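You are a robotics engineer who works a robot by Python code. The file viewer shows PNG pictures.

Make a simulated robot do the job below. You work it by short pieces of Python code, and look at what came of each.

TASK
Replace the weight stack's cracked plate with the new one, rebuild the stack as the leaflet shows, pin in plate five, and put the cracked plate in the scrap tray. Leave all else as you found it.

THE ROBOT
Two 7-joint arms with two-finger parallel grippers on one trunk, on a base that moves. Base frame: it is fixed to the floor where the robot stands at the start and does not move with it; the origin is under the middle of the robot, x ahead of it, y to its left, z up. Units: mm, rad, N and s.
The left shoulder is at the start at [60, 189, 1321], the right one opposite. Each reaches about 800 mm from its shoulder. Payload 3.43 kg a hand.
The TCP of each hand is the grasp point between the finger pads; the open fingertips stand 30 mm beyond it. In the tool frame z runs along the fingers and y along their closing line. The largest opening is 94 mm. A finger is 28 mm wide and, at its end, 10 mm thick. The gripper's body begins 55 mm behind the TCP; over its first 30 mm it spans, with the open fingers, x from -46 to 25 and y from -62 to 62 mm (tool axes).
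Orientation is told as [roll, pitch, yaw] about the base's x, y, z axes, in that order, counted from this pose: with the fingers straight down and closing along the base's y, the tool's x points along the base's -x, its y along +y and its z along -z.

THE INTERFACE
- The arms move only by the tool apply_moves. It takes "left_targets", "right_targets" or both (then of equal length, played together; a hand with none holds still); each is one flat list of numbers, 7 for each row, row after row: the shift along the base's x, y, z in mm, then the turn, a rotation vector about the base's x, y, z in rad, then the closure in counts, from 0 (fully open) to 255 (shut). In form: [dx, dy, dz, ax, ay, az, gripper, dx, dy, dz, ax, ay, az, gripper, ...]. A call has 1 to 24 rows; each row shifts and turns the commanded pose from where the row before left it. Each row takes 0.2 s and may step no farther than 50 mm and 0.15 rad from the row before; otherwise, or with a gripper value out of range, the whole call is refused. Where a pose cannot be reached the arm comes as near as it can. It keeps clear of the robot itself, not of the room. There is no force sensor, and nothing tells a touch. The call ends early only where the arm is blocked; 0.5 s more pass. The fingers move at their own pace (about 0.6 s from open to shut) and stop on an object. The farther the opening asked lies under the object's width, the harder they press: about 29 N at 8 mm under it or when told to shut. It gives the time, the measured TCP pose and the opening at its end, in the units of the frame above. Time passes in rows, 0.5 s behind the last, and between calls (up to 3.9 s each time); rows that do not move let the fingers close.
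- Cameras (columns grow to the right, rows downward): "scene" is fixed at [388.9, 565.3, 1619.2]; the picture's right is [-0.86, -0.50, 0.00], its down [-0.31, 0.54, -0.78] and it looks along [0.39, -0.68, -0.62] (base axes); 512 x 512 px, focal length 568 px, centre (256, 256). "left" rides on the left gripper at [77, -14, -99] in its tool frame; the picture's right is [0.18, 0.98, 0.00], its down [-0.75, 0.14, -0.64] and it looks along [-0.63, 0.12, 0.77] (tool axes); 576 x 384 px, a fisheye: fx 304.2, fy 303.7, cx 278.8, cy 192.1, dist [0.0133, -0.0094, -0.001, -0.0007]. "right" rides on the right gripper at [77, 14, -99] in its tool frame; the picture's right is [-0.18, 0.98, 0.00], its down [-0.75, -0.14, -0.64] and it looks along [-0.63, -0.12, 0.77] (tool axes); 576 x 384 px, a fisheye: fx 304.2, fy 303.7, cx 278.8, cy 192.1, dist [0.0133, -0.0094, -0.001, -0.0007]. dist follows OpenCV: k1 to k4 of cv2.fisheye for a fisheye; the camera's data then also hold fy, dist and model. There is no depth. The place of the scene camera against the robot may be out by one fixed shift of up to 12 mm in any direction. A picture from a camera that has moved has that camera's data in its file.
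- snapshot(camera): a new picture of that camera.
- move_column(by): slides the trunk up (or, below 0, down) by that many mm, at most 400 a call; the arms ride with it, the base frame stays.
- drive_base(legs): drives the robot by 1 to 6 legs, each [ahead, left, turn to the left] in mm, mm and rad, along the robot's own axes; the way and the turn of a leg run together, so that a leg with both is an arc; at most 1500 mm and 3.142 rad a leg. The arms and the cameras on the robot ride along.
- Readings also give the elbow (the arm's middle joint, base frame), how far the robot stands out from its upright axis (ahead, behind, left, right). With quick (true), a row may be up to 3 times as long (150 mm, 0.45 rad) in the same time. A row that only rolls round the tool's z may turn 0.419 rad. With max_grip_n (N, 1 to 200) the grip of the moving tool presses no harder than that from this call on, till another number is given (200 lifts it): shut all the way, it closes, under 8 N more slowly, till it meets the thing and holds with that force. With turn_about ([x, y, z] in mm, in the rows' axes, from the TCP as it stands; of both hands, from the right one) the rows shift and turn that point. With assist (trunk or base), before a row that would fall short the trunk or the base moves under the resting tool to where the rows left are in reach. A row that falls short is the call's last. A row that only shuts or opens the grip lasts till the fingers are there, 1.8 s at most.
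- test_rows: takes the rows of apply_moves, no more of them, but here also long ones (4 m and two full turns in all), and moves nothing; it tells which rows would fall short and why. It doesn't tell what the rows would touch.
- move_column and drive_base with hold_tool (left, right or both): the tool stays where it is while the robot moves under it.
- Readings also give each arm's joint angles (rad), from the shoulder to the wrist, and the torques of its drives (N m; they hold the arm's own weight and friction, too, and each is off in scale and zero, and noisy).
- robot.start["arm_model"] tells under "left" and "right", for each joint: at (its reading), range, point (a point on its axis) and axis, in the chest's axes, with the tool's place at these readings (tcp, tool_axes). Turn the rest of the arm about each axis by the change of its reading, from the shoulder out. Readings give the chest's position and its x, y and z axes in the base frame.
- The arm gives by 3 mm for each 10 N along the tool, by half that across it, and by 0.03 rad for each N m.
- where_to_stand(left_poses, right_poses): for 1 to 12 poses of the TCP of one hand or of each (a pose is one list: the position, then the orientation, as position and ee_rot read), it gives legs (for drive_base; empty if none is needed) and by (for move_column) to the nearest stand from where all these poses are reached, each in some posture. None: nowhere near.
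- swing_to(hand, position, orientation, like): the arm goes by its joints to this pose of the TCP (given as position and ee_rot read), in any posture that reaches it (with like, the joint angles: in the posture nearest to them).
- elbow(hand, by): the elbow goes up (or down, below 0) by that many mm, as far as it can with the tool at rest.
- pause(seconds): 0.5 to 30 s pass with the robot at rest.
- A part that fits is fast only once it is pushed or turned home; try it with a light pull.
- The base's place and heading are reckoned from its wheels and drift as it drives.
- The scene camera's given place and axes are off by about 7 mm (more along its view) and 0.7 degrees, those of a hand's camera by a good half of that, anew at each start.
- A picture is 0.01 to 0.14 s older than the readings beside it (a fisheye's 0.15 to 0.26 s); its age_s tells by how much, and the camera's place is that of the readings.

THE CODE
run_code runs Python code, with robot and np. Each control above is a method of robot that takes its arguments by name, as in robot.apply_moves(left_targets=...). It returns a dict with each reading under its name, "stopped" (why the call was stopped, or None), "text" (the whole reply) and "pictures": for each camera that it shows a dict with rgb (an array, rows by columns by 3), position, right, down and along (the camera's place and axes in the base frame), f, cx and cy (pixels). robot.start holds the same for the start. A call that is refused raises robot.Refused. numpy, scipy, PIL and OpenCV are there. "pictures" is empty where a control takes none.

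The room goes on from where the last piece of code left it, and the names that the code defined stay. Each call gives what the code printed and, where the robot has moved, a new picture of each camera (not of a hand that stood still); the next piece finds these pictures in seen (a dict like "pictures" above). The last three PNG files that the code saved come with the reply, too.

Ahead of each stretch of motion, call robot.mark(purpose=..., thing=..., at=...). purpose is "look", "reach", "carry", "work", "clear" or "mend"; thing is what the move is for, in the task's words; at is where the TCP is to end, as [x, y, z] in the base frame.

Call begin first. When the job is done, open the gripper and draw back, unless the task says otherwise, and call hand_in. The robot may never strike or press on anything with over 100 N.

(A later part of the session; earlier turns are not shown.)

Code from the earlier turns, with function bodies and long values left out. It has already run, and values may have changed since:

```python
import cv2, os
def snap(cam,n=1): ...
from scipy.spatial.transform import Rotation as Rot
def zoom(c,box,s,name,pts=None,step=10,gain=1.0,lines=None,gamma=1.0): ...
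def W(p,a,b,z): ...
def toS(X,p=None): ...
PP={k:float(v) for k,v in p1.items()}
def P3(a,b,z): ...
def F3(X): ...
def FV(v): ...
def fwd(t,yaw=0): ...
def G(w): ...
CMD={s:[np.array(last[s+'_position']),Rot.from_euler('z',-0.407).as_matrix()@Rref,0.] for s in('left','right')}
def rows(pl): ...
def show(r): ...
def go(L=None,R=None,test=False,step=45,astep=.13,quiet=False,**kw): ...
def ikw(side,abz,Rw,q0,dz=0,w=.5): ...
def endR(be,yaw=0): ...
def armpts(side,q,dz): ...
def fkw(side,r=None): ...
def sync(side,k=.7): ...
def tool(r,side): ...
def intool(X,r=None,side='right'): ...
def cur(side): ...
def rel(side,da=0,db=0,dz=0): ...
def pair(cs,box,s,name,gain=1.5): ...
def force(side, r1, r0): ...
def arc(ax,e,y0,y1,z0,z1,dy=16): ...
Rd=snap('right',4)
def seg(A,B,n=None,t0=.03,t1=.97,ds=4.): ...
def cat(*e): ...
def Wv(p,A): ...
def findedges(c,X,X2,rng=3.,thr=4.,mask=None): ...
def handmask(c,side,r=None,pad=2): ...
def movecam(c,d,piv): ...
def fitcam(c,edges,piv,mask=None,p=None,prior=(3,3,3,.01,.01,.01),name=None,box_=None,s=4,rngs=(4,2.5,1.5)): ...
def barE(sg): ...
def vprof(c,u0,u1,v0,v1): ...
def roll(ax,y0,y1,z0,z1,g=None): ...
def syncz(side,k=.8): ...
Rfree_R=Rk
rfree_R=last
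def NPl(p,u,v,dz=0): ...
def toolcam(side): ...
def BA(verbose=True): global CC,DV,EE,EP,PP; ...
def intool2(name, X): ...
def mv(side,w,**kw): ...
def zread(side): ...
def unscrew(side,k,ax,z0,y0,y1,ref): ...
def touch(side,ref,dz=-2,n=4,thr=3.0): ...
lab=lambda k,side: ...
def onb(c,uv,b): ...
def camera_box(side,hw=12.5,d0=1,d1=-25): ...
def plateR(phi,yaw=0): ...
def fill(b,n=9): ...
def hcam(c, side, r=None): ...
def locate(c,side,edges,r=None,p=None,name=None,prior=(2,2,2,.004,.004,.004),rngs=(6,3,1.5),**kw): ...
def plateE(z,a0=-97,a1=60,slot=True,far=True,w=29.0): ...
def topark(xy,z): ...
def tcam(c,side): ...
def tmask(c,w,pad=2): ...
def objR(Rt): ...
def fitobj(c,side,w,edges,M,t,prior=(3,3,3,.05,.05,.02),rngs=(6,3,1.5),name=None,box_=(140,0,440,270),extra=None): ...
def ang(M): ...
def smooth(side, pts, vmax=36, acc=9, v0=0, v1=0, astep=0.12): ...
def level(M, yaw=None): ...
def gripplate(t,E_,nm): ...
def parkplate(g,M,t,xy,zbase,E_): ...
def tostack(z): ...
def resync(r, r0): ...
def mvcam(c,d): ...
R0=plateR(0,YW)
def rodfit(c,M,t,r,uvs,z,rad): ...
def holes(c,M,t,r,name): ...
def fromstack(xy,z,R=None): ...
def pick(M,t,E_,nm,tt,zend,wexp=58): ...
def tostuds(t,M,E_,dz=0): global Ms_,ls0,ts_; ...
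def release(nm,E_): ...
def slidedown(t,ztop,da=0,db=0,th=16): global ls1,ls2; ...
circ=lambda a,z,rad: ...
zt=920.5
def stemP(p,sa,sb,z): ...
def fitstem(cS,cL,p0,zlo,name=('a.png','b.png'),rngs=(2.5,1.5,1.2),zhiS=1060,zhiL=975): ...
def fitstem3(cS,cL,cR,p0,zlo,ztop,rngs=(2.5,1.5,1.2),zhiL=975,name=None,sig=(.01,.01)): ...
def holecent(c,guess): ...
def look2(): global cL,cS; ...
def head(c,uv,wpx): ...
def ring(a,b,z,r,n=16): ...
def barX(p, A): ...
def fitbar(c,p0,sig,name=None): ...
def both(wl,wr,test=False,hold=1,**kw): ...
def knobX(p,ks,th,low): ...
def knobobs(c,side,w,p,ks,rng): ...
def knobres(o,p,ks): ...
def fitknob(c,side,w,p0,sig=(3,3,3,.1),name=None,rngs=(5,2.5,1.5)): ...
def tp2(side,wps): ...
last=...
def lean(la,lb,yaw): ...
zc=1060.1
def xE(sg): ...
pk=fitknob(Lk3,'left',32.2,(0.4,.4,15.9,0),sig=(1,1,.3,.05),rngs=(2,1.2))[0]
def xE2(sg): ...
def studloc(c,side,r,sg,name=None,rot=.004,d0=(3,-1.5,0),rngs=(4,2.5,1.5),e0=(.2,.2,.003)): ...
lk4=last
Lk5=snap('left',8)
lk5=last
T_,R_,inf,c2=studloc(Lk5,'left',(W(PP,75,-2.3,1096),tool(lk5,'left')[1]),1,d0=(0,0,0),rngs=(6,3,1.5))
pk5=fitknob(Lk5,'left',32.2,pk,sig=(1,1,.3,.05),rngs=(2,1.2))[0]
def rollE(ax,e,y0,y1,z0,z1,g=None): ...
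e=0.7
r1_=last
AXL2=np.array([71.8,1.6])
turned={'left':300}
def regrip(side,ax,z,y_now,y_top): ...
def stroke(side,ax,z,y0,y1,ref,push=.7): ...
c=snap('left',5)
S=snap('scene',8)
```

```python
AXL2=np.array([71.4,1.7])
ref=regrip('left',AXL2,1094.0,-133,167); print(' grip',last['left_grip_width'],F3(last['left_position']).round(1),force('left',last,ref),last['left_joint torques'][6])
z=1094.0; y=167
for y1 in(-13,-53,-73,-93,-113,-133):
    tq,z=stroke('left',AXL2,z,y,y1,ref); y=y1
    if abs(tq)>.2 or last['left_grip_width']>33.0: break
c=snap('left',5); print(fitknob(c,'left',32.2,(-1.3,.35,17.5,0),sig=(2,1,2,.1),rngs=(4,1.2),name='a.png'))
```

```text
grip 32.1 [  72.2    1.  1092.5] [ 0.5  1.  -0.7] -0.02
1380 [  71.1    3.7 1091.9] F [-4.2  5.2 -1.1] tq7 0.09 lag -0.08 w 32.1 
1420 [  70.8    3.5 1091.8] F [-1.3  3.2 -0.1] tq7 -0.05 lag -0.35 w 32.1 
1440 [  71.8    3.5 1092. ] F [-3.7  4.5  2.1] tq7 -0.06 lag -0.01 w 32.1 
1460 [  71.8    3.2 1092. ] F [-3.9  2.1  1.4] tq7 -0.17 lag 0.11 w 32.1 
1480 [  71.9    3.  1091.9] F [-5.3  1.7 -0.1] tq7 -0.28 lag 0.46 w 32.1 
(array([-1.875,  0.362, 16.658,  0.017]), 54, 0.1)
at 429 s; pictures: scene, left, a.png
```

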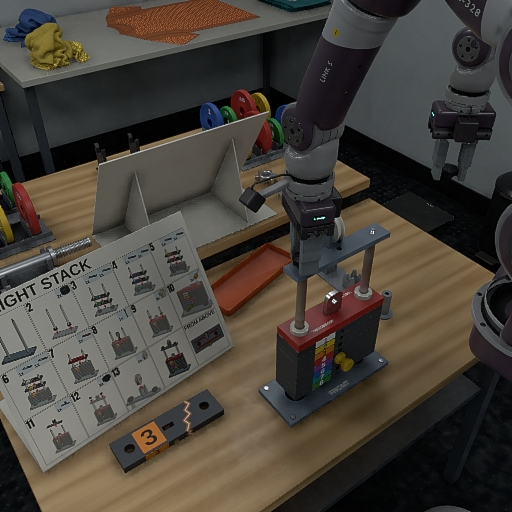

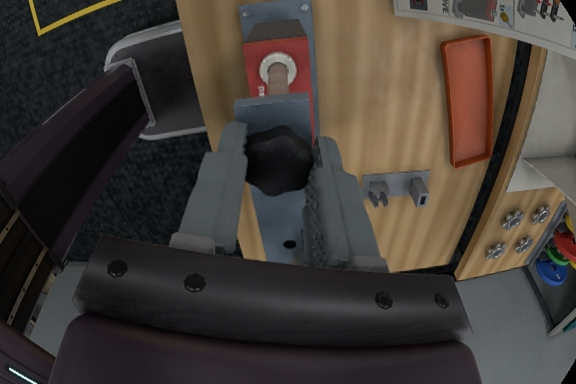

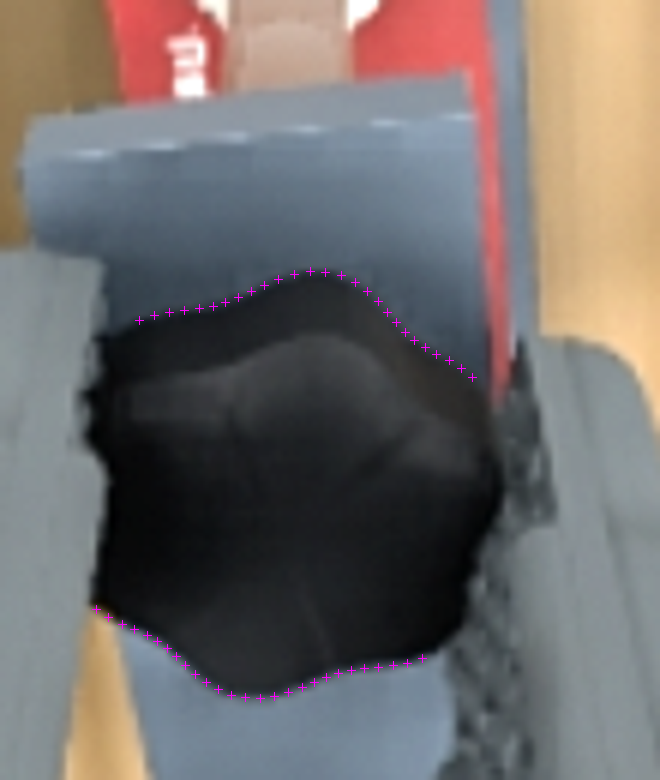

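```python
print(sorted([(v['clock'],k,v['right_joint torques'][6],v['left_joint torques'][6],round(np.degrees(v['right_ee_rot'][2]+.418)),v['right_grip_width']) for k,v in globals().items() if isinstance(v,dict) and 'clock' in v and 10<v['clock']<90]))
for y1 in(-130,-145,-158):
    tq,z=stroke('left',AXL2,z,y,y1,ref,push=.5); y=y1
    c=snap('left',3); kk=fitknob(c,'left',32.2,(-1.6,.35,16.7,0),sig=(2,1,2,.2),rngs=(4,1.2))[0]; print('   knob in pads',np.degrees(kk[3]).round(1),last['left_joint angles'][6])
    if abs(tq)>.5 or last['left_grip_width']>32.9 or abs(kk[3])>.1: break
```

```text
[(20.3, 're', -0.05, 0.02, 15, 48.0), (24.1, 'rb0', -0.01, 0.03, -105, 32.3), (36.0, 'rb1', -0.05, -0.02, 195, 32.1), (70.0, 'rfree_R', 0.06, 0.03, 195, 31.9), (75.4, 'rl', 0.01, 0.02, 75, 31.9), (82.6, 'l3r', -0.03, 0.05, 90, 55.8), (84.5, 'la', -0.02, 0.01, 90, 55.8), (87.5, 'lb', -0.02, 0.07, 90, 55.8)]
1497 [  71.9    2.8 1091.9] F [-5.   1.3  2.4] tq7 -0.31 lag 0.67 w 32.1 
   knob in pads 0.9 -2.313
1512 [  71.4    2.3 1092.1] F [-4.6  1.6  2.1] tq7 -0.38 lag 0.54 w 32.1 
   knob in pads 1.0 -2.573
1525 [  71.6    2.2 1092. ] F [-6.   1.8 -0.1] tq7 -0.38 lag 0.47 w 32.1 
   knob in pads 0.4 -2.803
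at 431 s; pictures: scene, left
```

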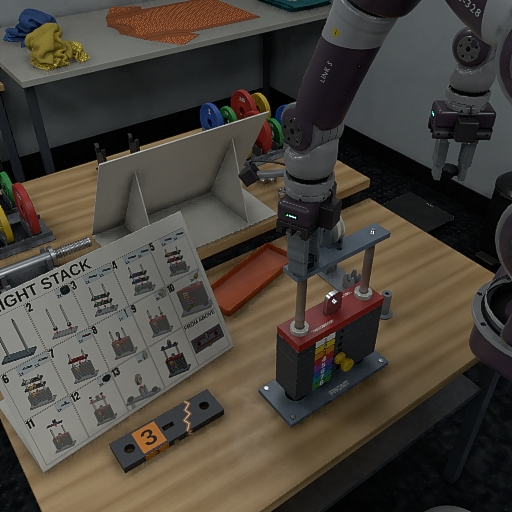

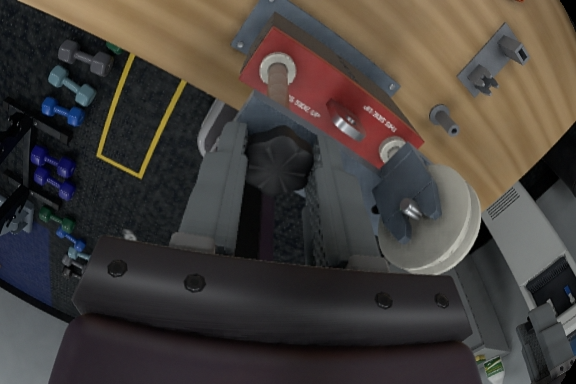

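```python
AXL2=np.array([71.0,1.9]); z=1093.2
ref=regrip('left',AXL2,z,-158,-38); print(' grip',last['left_grip_width'],F3(last['left_position']).round(1),force('left',last,ref),last['left_joint torques'][6])
y=-38
for y1 in(-58,-78,-98,-118,-138):
    tq,z=stroke('left',AXL2,z,y,y1,ref,push=.3); y=y1
    c=snap('left',3); kk=fitknob(c,'left',32.2,(-1.6,.35,17.2,0),sig=(2,1,2,.2),rngs=(4,1.2))[0]; print('   knob in pads',kk[:3],np.degrees(kk[3]).round(1))
    if abs(tq)>.55 or last['left_grip_width']>32.9 or abs(kk[3])>.1: break
```

```text
grip 32.2 [  72.9    2.4 1092.9] [0.2 0.1 3.7] -0.02
1545 [  73.     2.4 1092.8] F [-2.1  0.3  4. ] tq7 -0.53 lag 0.86 w 32.2 
   knob in pads [-2.781  0.341 17.535] 0.5
1565 [  72.3    1.5 1094.4] F [-1.8  0.5  4.7] tq7 -0.57 lag 1.27 w 31.6 
   knob in pads [-3.27   0.301 17.266] -14.9
at 435 s; pictures: scene, left
```

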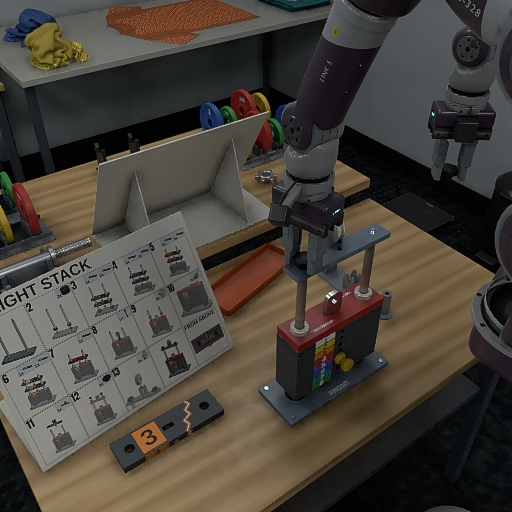

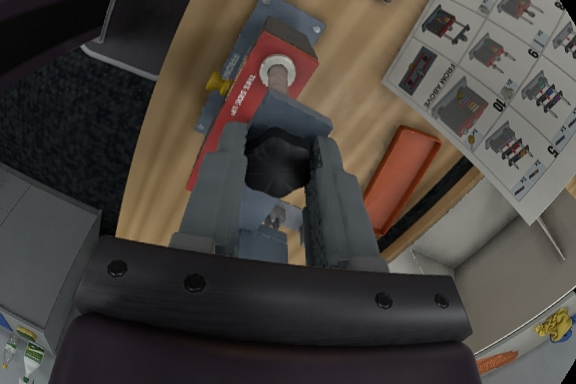

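```python
def play(pls,test=False,quiet=False,**kw):
    global last
    rs={s:rows(pl) for s,pl in pls.items()}; N=len(next(iter(rs.values())))
    if test:
        k=-(-N//24)
        for s,pl in pls.items():
            sub=pl[::k]+([pl[-1]] if (len(pl)-1)%k else [])
            print(s,N,robot.test_rows(**{s+'_targets':[float(x) for r in rows(sub) for x in r]})['text'])
        return
    for i in range(0,N,24):
        j=min(N,i+24)
        r=robot.apply_moves(**{s+'_targets':[float(x) for q in rs[s][i:j] for x in q] for s in rs},**kw)
        last=r
        for s in pls: CMD[s]=list(pls[s][j])
        if r['stopped'] or 'as far as' in r['text']:
            print('STOPPED/SHORT',[l for l in r['text'].split('\n') if 'as far' in l],r['stopped']); break
    if not quiet: show(r)
    return r
robot.mark(purpose="clear",thing="left knob",at=list(P3(72,2,1125)))
go(L=[(None,None,G(47))],quiet=True)
c0=cur('left')
wl=smooth('left',[((c0[0]+1,c0[1],1122),None,18),((200,30,1110),R0,70),((297,78,960),R0,70),((297,78,812),R0)],vmax=46,acc=14)
wl=[(x[0],x[1],G(47) if i<2 else G(74),50) for i,x in enumerate(wl)]
wr=smooth('right',[((-110,4,1128),fwd(0,188),30),((-77.5,2.5,1122),fwd(0,195),12),((-77.5,2.5,1104),fwd(0,195))],vmax=26,acc=8,astep=.145)
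wr=[(None,None,None)]*2+wr
print(len(wl),len(wr),both(wl,wr,test=True))
print(ikw('left',(297,78,812),R0,[0.5,1.0,0.6,1.0,0,0.3,-2.0]),ikw('left',(297,78,771),R0,[0.5,1.0,0.6,1.0,0,0.3,-2.0]))
T2,R2_,inf,c3=studloc(Rd,'right',(W(PP,-75,0,1094),fwd(0,195)),-1,'a.png',d0=(0,0,0),e0=(0,0,0),rngs=(8,3,1.5),rot=.008); print('Rd',toS(T2,PP),inf,toS(T2+R2_@np.array([-.55,-.57,19.15]),PP),FV(R2_[:,2]))
T2,R2_,inf,c3=studloc(Rfree_R,'right',(W(PP,-75,0,1104),fwd(0,195)),-1,'b.png',d0=(0,0,0),e0=(0,0,0),rngs=(8,3,1.5),rot=.006); print('Rfree',toS(T2,PP),inf,toS(T2+R2_@np.array([-3.33,-.67,21.6]),PP),FV(R2_[:,2]),F3(rfree_R['right_position']))
```

```text
17 17
15 14 every row is in reach
(array([ 0.504,  1.62 ,  0.294,  0.616, -0.   ,  0.611, -2.091]), np.float64(0.00390987682433283)) (array([ 0.504,  1.925,  0.067,  0.452, -0.   ,  0.697, -2.091]), np.float64(0.010884633655712687))
Rd [ -72.91    -0.494 1095.126] ([64, 41], 0.24, array([-0.135, -0.044,  0.001,  0.67 ,  0.252])) [ -72.75    -1.203 1075.974] [-0.014 -0.002 -1.   ]
Rfree [ -75.877   -0.329 1100.215] ([47, 41], 0.33, array([ 0.146,  0.056,  0.001, -0.769, -0.293])) [ -76.197   -3.645 1078.605] [-0.006  0.003 -1.   ] [ -74.926    1.515 1106.   ]
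at 436 s; pictures: scene, left, a.png, b.png
```

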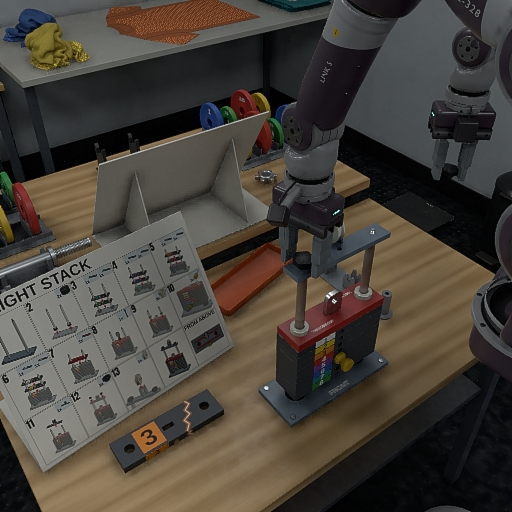

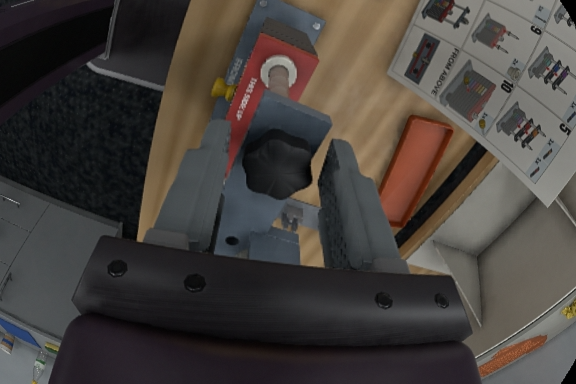

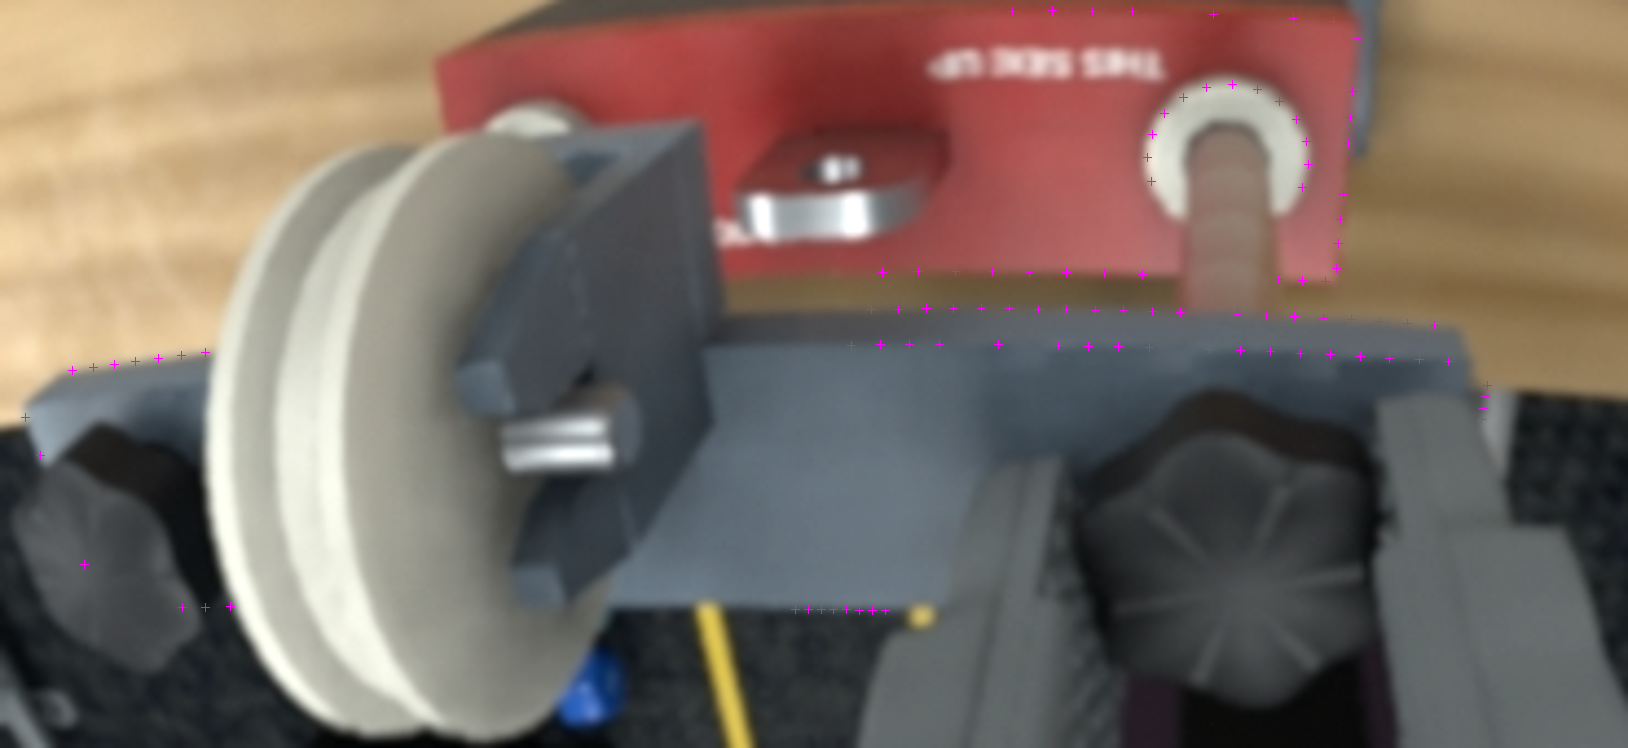

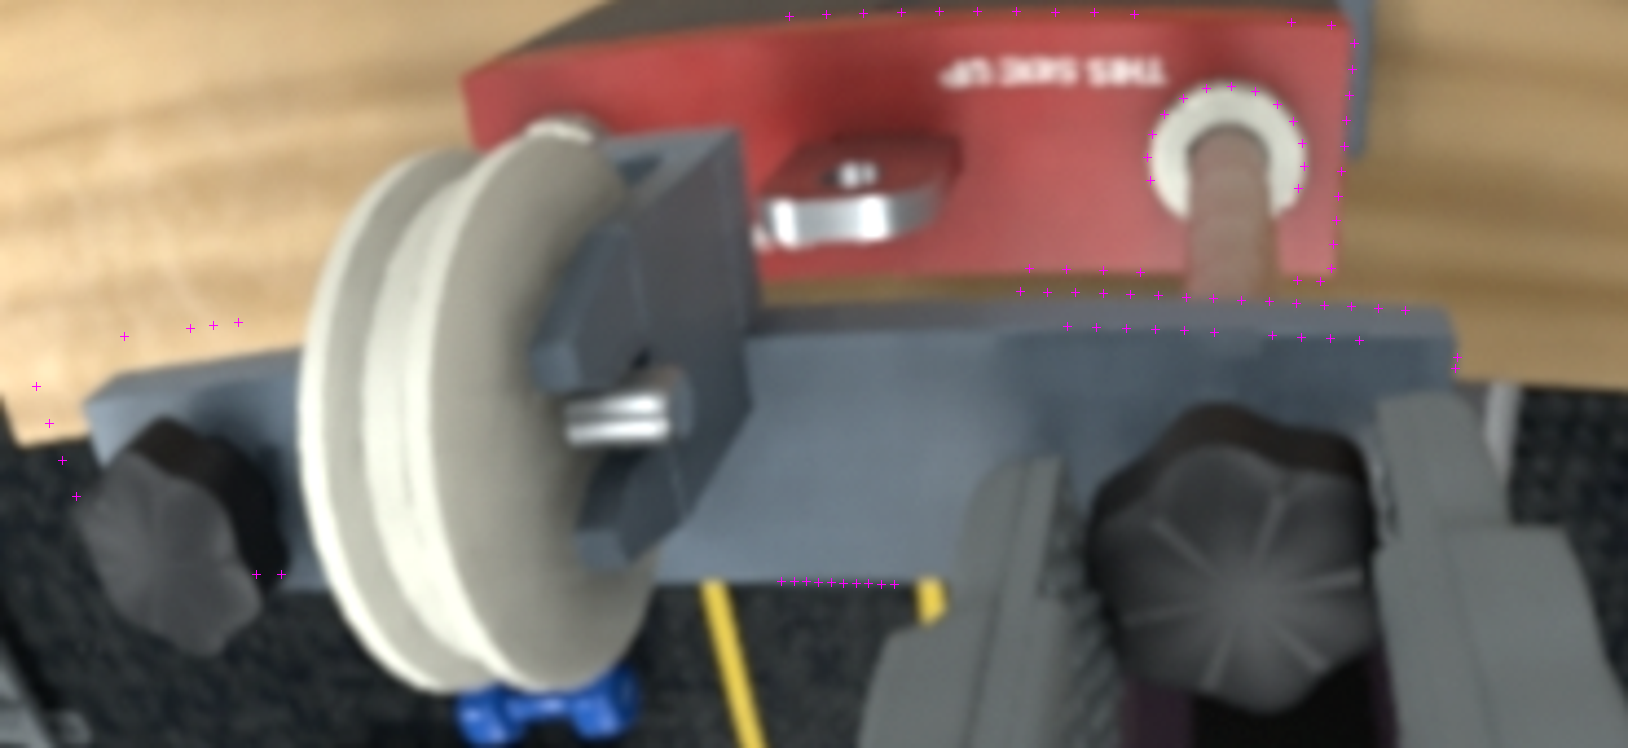

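```python
wl=smooth('left',[((c0[0]+1,c0[1],1122),None,18),((220,40,1105),R0,70),((297,78,965),R0)],vmax=46,acc=14)
wl=[(x[0],x[1],G(47) if i<2 else G(74),50) for i,x in enumerate(wl)]
robot.mark(purpose="carry",thing="right knob",at=list(P3(-77.5,2.5,1096)))
both(wl,wr,hold=2)
Rk3=snap('right',8); rk3=last; Sk5=snap('scene',10)
pkr=fitknob(Rk3,'right',32.2,(0.77,-.6,16,0),sig=(1,1,.3,.05),rngs=(2,1.2))[0]; print(pkr)
def xE2(sg):
    m=lambda a,b,z:(a*sg,b,z); w_=17.9
    bar=[seg(m(97,w_,zc-10),m(28,w_,zc-10),ds=3),seg(m(97,w_,zc),m(28,w_,zc),ds=3),seg(m(99.7,17,zc),m(99.7,8,zc),ds=1.2),seg(m(48,-w_,zc),m(18,-w_,zc),ds=1.5),seg(m(-62,w_,zc-10),m(-98,w_,zc-10),ds=4),seg(m(-99.7,17,zc),m(-99.7,8,zc),ds=2)]
    low=cat(seg(m(98,28.7,zt),m(-20,28.7,zt),ds=7),seg(m(99.6,27,zt),m(99.6,-27,zt),ds=5),seg(m(98,-28.7,zt),m(87,-28.7,zt),n=3),seg(m(60,-28.7,zt),m(0,-28.7,zt),ds=7))
    rg=ring(75*sg,0,928.5,16,20); k=rg[0][:,1]>-6
    return cat(*bar),cat(low,(rg[0][k],rg[1][k]))
def multi(c,z0,yaws,name=None,e0=(.2,.2,.003),a0=-75):
    best=None
    for yw in yaws:
        for dz in(-2.5,0,2.5):
            o=studloc(c,'right',(W(PP,a0,0,z0+dz),fwd(0,yw)),-1,d0=(0,0,0),e0=e0,rngs=(5,2.5,1.3),rot=.005); sc=sum(o[2][0])/(1+o[2][1])
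            if best is None or sc>best[0]: best=(sc,o)
    o=best[1]; return studloc(c,'right',(o[0],o[1]),-1,name,d0=(0,0,0),e0=e0,rngs=(2,1.3),rot=.003)
for nm,z0,kk,e0,fn in(('Rd',1094,(-.55,-.57,19.15),(0,0,0),'a.png'),('Rfree_R',1105,(-3.33,-.67,21.6),(0,0,0),'b.png'),('Rk3',1104,pkr[:3],(.2,.2,.003),'c.png')):
    T2,R2_,inf,c3=multi(globals()[nm],z0,(193,195,197),fn,e0); print(nm,toS(T2,PP),inf,'knob',toS(T2+R2_@np.array(kk),PP),FV(R2_[:,2]))
```

```text
left at [297.8  76.3 966.4] err [ 0.8 -1.7  1.4] rot err deg [-0.17 -0.34  0.24] w 74.3 q [0.511, 1.047, 0.405, 1.101, 0.01, 0.585, -2.103] tq [-0.43, -15.91, -9.58, -3.97, 0.03, -0.02, 0.01] elbow [ 210.  -82. 1378.]
right at [ -78.3    1.1 1102.3] err [-0.8 -1.4 -1.7] rot err deg [ 0.38  0.08 -0.26] w 32.4 q [-0.607, 0.555, 0.375, 1.623, 0.007, 0.588, -2.787] tq [0.89, -13.59, -9.17, -4.2, 0.02, 0.01, -0.05] elbow [-185. -149. 1516.]
t 440.1 stopped None chest [-128.3 -395.5 1314. ]
[ 1.157 -0.559 15.308 -0.   ]
Rd [ -75.265   -0.8   1094.565] ([61, 44], 0.22, array([-0.061, -0.042, -0.   ,  0.331,  0.224])) knob [ -74.884   -1.503 1075.415] [-0.002 -0.002 -1.   ]
Rfree_R [ -74.233    2.151 1106.48 ] ([63, 45], 0.19, array([-0.043,  0.011,  0.001,  0.229, -0.06 ])) knob [ -74.447   -1.218 1084.877] [-0.007  0.001 -1.   ]
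Rk3 [ -75.125    1.907 1103.158] ([61, 43], 0.2, array([0.17 , 0.108, 0.002, 0.161, 0.498])) knob [ -74.257    2.781 1087.846] [ 0.001 -0.006 -1.   ]
at 440 s; pictures: scene, right, left, a.png, b.png, c.png
```

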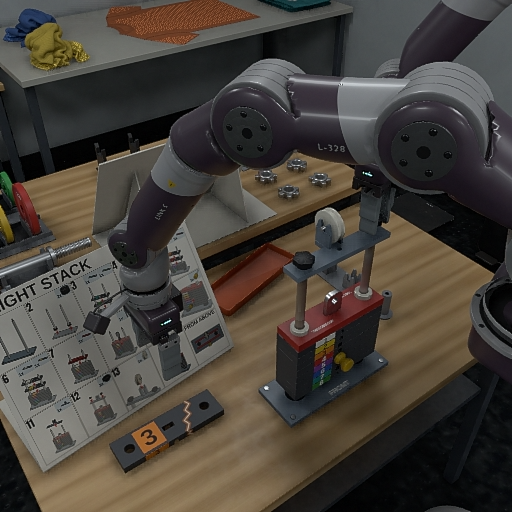

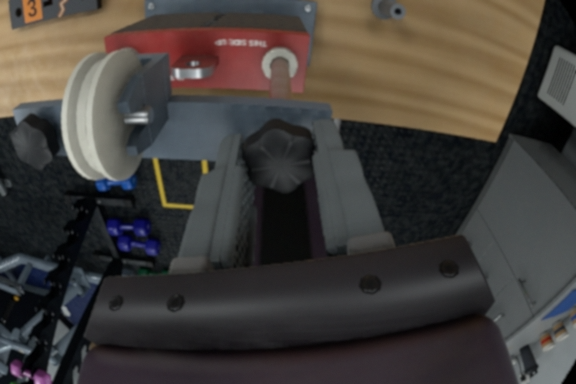

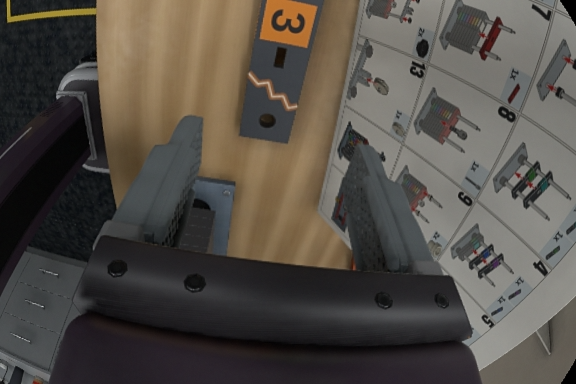

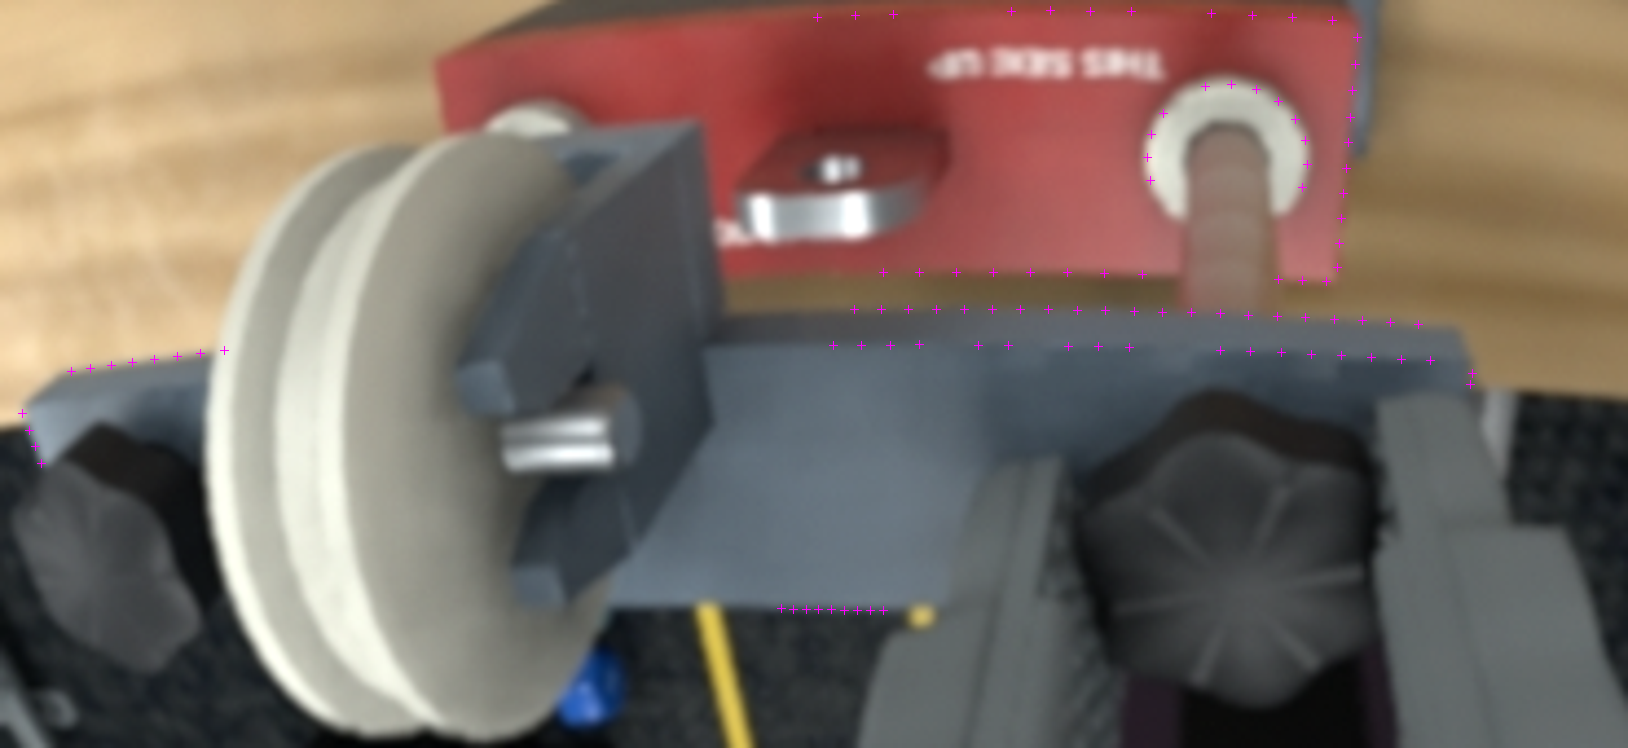

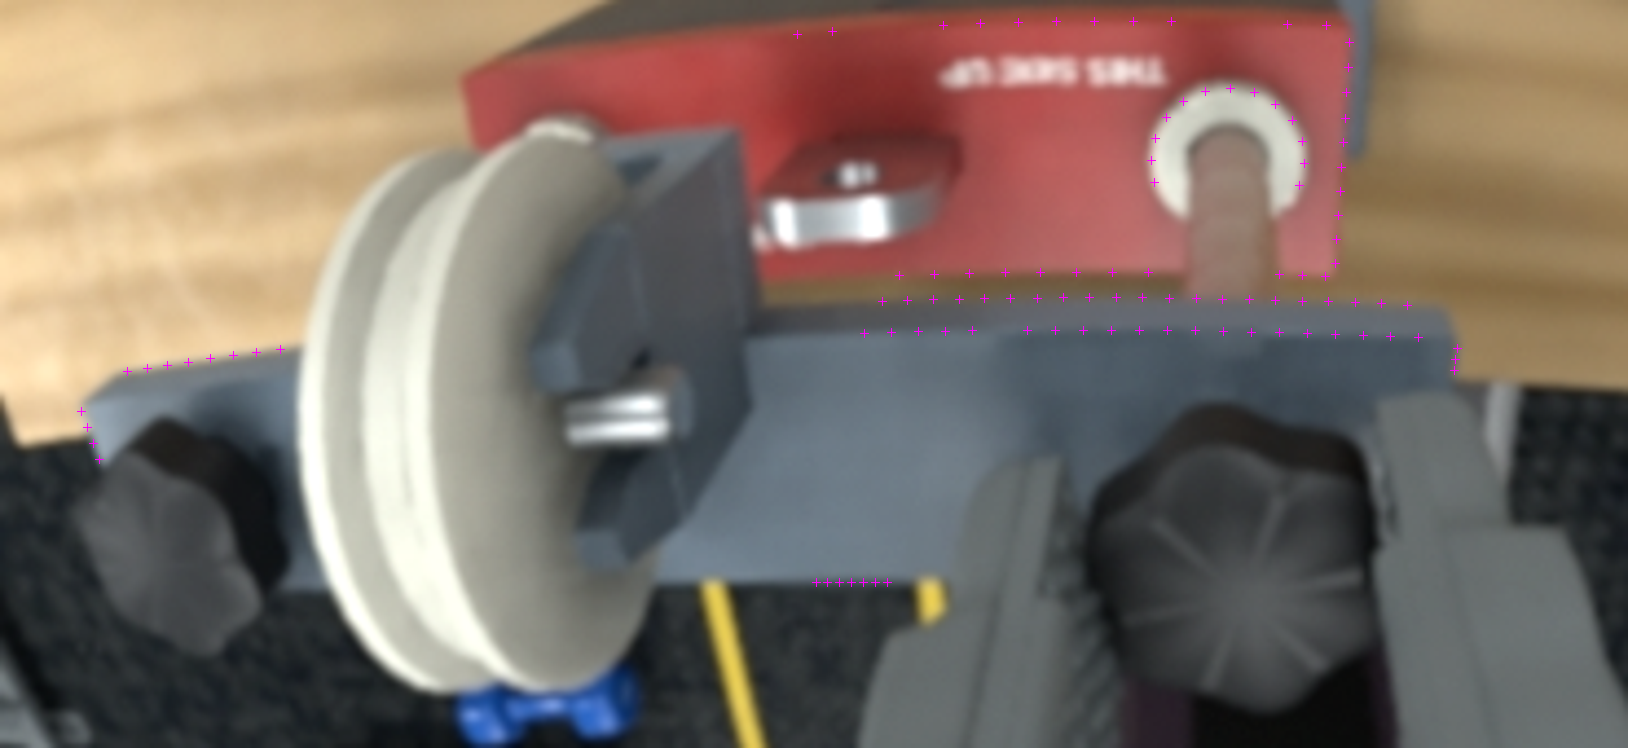

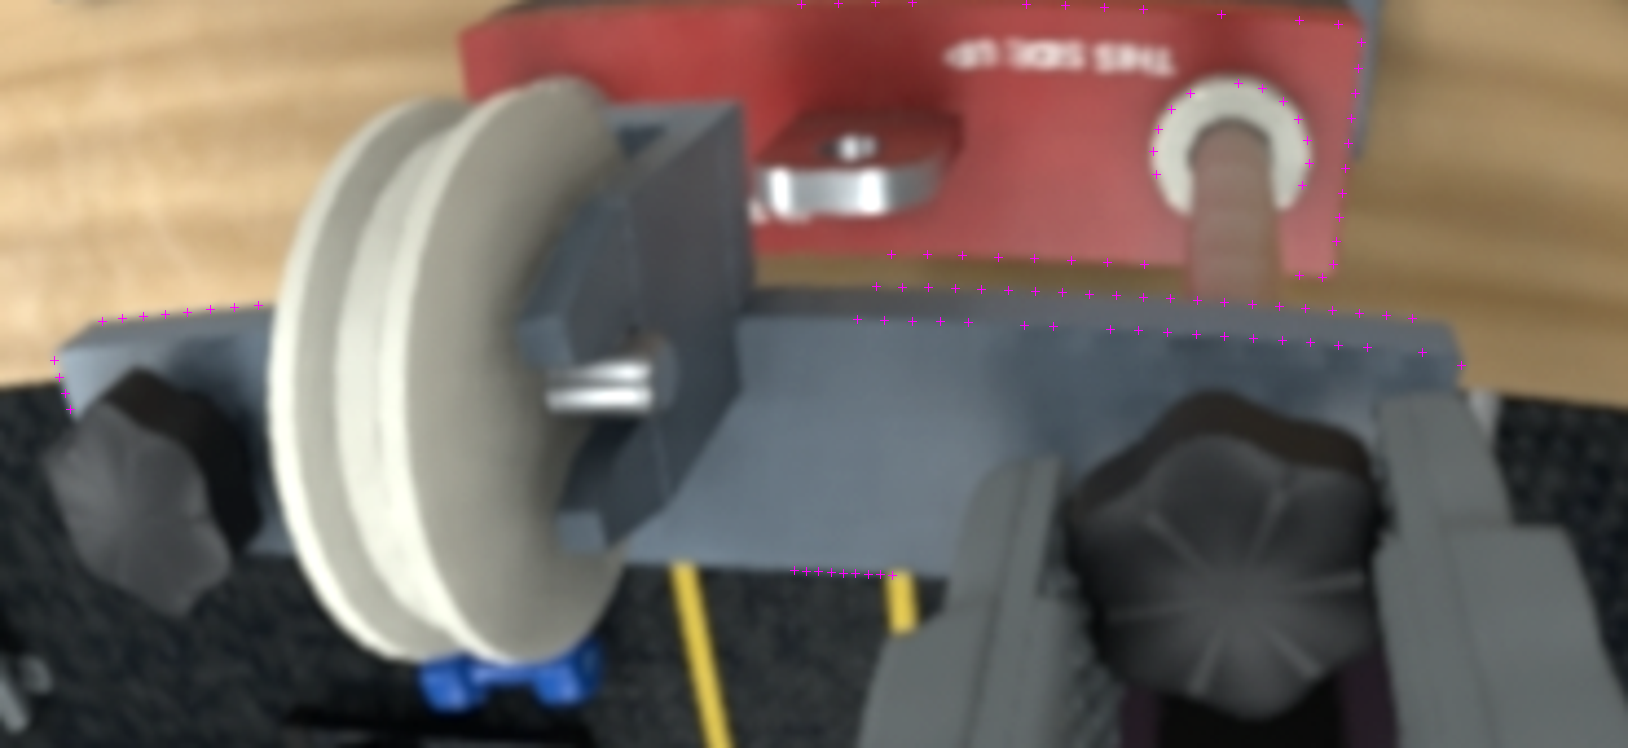

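```python
go(R=[(rel('right',-.5,-3.8,-4.5),None,None,3.5),(None,None,None),(None,None,None)],quiet=True); print(cur('right'),F3(last['right_position']))
Rk4=snap('right',8); rk4=last
kk=np.array([.8,-.6,16.0]); T2,R2_,inf,c3=multi(Rk4,1098.5,(195,),'a.png'); print(toS(T2,PP),inf,'knob',toS(T2+R2_@kk,PP),FV(R2_[:,2]))
print(fitknob(Rk4,'right',32.2,(0.77,-.6,16,0),sig=(1,1,.3,.05),rngs=(2,1.2))[0])
```

```text
[ -78.    -1.3 1099.5] [ -78.345   -3.97  1098.8  ]
[ -75.832   -2.177 1098.654] ([63, 40], 0.23, array([0.176, 0.107, 0.002, 0.132, 0.503])) knob [ -75.009   -1.654 1082.652] [ 0.002 -0.005 -1.   ]
[ 1.259 -0.557 15.202 -0.001]
at 441 s; pictures: scene, right, a.png
```

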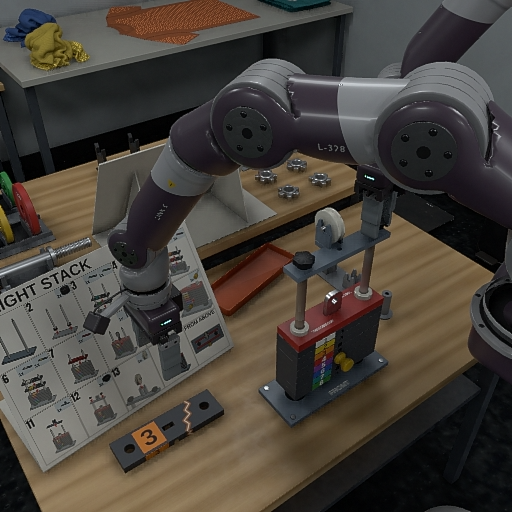

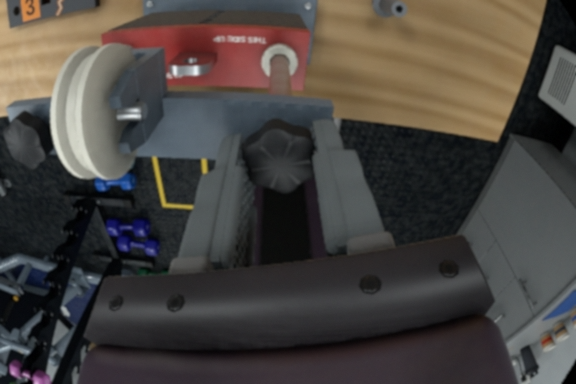

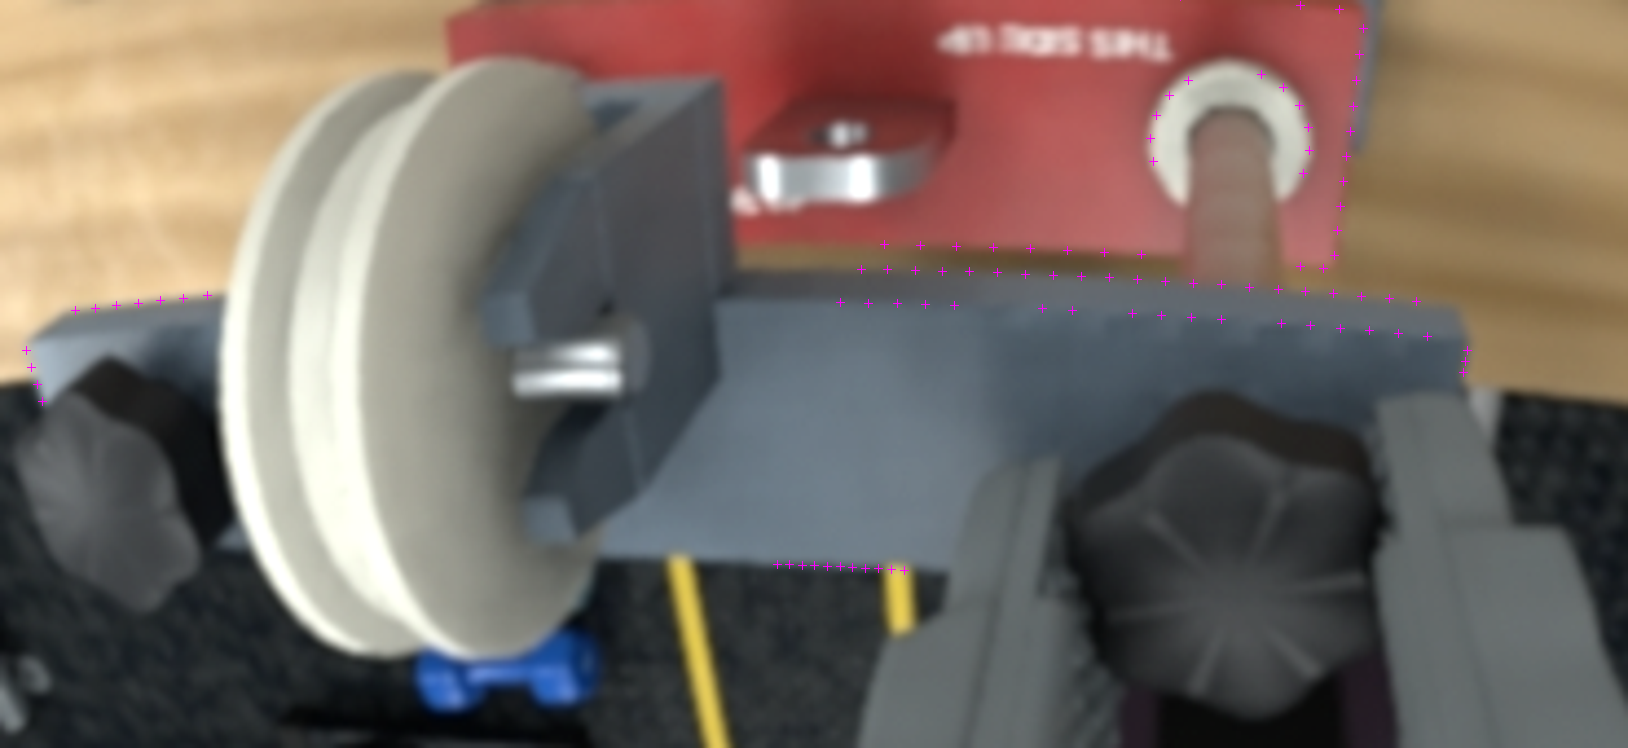

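```python
robot.mark(purpose="work",thing="right knob",at=list(P3(-77.5,1,1091)))
go(R=[(rel('right',.1,.1,-2.5),None,None,3),(rel('right',.1,.1,-5.6),None,None,2),(None,None,None)],quiet=True); F=force('right',last,rk4); print(cur('right'),F3(last['right_position']),F)
c=snap('right',6); T2,R2_,inf,c3=multi(c,1095,(195,)); print('knob',toS(T2+R2_@kk,PP),inf)
if F[2]<14:
    e=2.0; AXR2=cur('right')[:2]+e*FV(CMD['right'][1][:,0])[:2]; print(AXR2); z=cur('right')[2]-(.8 if F[2]<4 else 0)
    go(R=[((*cur('right')[:2],z),None,None,2)]+rollE(AXR2,e,195,-105,z,z-1.04),astep=.415,quiet=True); print(cur('right'),F3(last['right_position']),force('right',last,rk4),last['right_joint angles'],last['right_joint torques'],last['right_grip_width'])
    r1_=last
    go(R=[(rel('right',0,0,4.2),None,None,3)],quiet=True); print('pull',cur('right'),F3(last['right_position']),force('right',last,rk4),force('right',last,r1_))
    c=snap('right',5); print(fitknob(c,'right',32.2,(0.77,-.6,16,0),sig=(1,1,.5,.05),rngs=(3,1.2)))
    S=snap('scene',8); zoom(S,(345,190,405,255),16,'b.png',step=10,gain=1.8)
```

```text
[ -77.9   -1.2 1093.9] [ -79.036   -2.569 1094.7  ] [-3.3  1.7  4.9]
knob [ -75.526   -0.993 1079.32 ] ([62, 42], 0.23, array([0.18 , 0.121, 0.002, 0.112, 0.43 ]))
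[-77.382   0.732]
[ -79.314    0.214 1092.86 ] [ -81.971   -0.062 1095.9  ] [-7.8  3.9  4.9] [-0.606, 0.55, 0.421, 1.6, -0.005, 0.572, 2.454] [-2.76, -12.62, -8.25, -3.94, 1.11, -0.21, -0.07] 32.4
pull [ -79.314    0.214 1097.06 ] [ -81.971   -0.062 1095.9  ] [-7.4  4.9 -2.1] [ 0.4  0.9 -7. ]
(array([ 0.773, -0.58 , 16.322,  0.   ]), 49, 0.09)
at 446 s; pictures: scene, right, b.png
```

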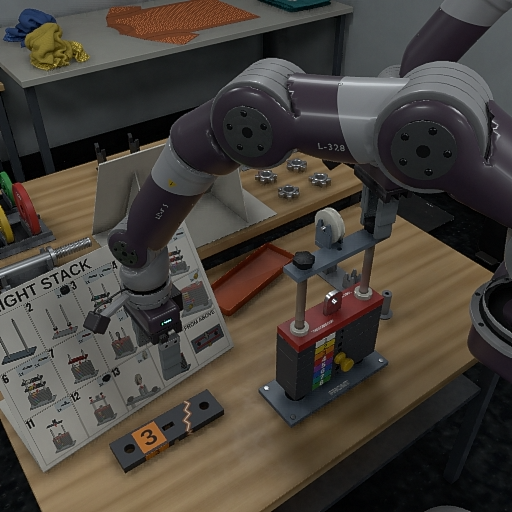

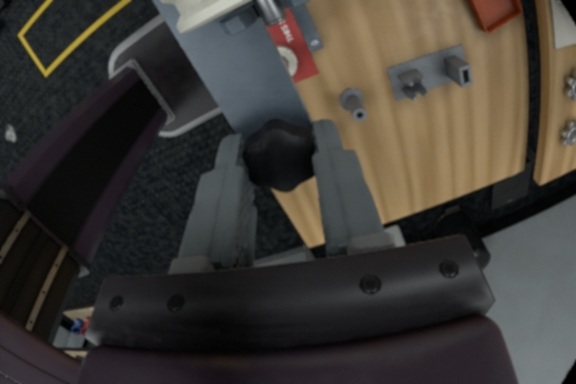

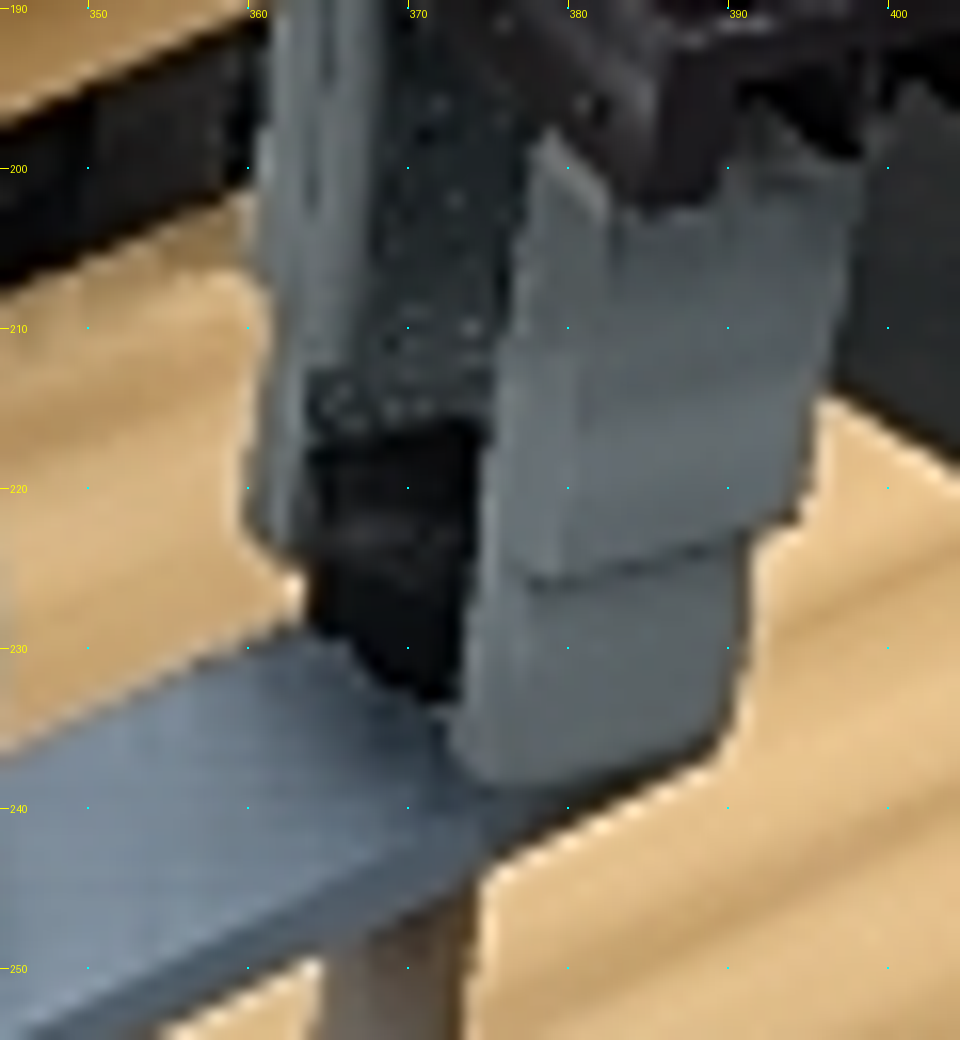

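```python
r2_=last
go(R=[(rel('right',-1,.6,2.2),None,None,3)],quiet=True); print('pull',cur('right'),F3(last['right_position']),force('right',last,rk4),force('right',last,r2_))
c2=snap('right',5); print(fitknob(c2,'right',32.2,(0.77,-.6,16,0),sig=(1,1,.5,.05),rngs=(3,1.2)))
g0=cv2.cvtColor(c['rgb'],cv2.COLOR_RGB2GRAY).astype(np.float32); g1=cv2.cvtColor(c2['rgb'],cv2.COLOR_RGB2GRAY).astype(np.float32)
print('picture shift of the pulley',cv2.phaseCorrelate(g0[0:60,170:300],g1[0:60,170:300]))
```

```text
pull [ -80.314    0.814 1099.26 ] [ -81.971   -0.062 1095.9  ] [-5.1  5.2 -9.1] [ 2.3  0.4 -7. ]
(array([ 0.717, -0.591, 16.389,  0.002]), 50, 0.08)
picture shift of the pulley ((0.5010206563701303, -0.06402180774661304), 0.9970274498433243)
at 446 s; pictures: scene
```

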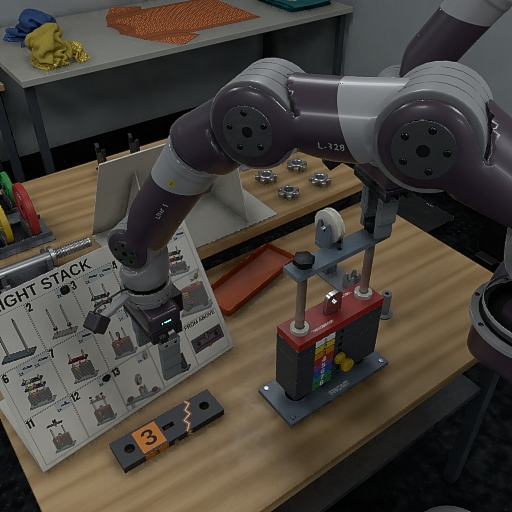

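```python
AXR2=np.array([-78.4,2.0]); turned['right']=300
go(R=[((-80.6,1.2,1095.5),None,None,4)],quiet=True)
for k in range(3):
    ref=regrip('right',AXR2,1095.0,-105,195); print(' grip',last['right_grip_width'],F3(last['right_position']).round(1),force('right',last,ref),last['right_joint torques'][6])
    tq,_=stroke('right',AXR2,1095.0,195,-105,ref)
    if abs(tq)>.3 or last['right_grip_width']>33.2: break
c=snap('right',5); print(fitknob(c,'right',32.2,(-1,-.6,17.5,0),sig=(2,1,2,.05),rngs=(4,1.2)))
```

```text
grip 32.5 [ -77.4    0.3 1093.9] [ 2.4 -0.3 -1.1] -0.01
600 [ -78.2    1.3 1094. ] F [1.6 3.1 2.5] tq7 0.04 lag -0.04 w 32.5 
 grip 32.1 [ -79.2   -0.3 1093.6] [ 3.6 -1.9 -0.5] -0.03
900 [ -78.5    1.1 1092.4] F [-0.2  2.4  3.4] tq7 0.07 lag -0.21 w 32.1 
 grip 32.4 [ -78.9    0.3 1093.7] [ 3.  -1.9 -0.8] -0.03
1200 [ -79.2    0.8 1092.5] F [-1.1  0.5  5.4] tq7 0.06 lag 0.08 w 32.4 
(array([-1.989, -0.686, 17.885,  0.033]), 53, 0.07)
at 470 s; pictures: scene
```

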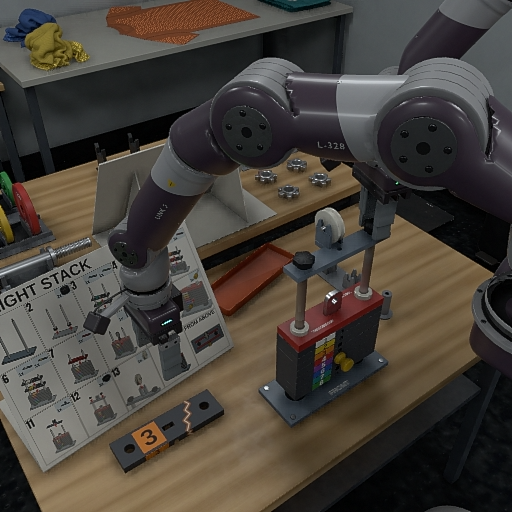

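```python
AXR2=np.array([-78.2,2.0]); z=1094.6
ref=regrip('right',AXR2,z,-105,195); print(' grip',last['right_grip_width'],F3(last['right_position']).round(1),force('right',last,ref),last['right_joint torques'][6])
y=195
for y1 in(-45,-85,-108,-131):
    tq,z=stroke('right',AXR2,z,y,y1,ref,push=.4); y=y1
    c=snap('right',3); kq=fitknob(c,'right',32.2,(-1.6,-.6,18.5,0),sig=(2,1,2,.2),rngs=(4,1.2))[0]; print('   knob in pads',kq[:3],np.degrees(kq[3]).round(1),last['right_joint angles'][6])
    if abs(tq)>.5 or abs(kq[3])>.12: break
```

```text
grip 32.2 [ -77.8    0.3 1092.9] [2.  0.2 2. ] -0.01
1440 [ -78.3    2.5 1092.3] F [1.2 3.8 2.1] tq7 0.17 lag 0.07 w 32.2 
   knob in pads [-2.576 -0.598 18.44 ] 2.0 1.414
1480 [ -78.6    2.2 1092.2] F [-0.8  2.8  2.5] tq7 0.29 lag 0.36 w 32.2 
   knob in pads [-2.632 -0.668 18.585] 2.1 2.098
1503 [ -77.3    0.8 1091.8] F [-0.9  2.8  2.4] tq7 0.4 lag 0.61 w 32.2 
   knob in pads [-2.453 -0.665 18.365] 2.0 2.492
1526 [ -77.2    0.6 1091.8] F [-1.1  2.6  3. ] tq7 0.59 lag 0.93 w 32.2 
   knob in pads [-2.175 -0.546 17.751] 1.7 2.885
at 479 s; pictures: scene, right
```

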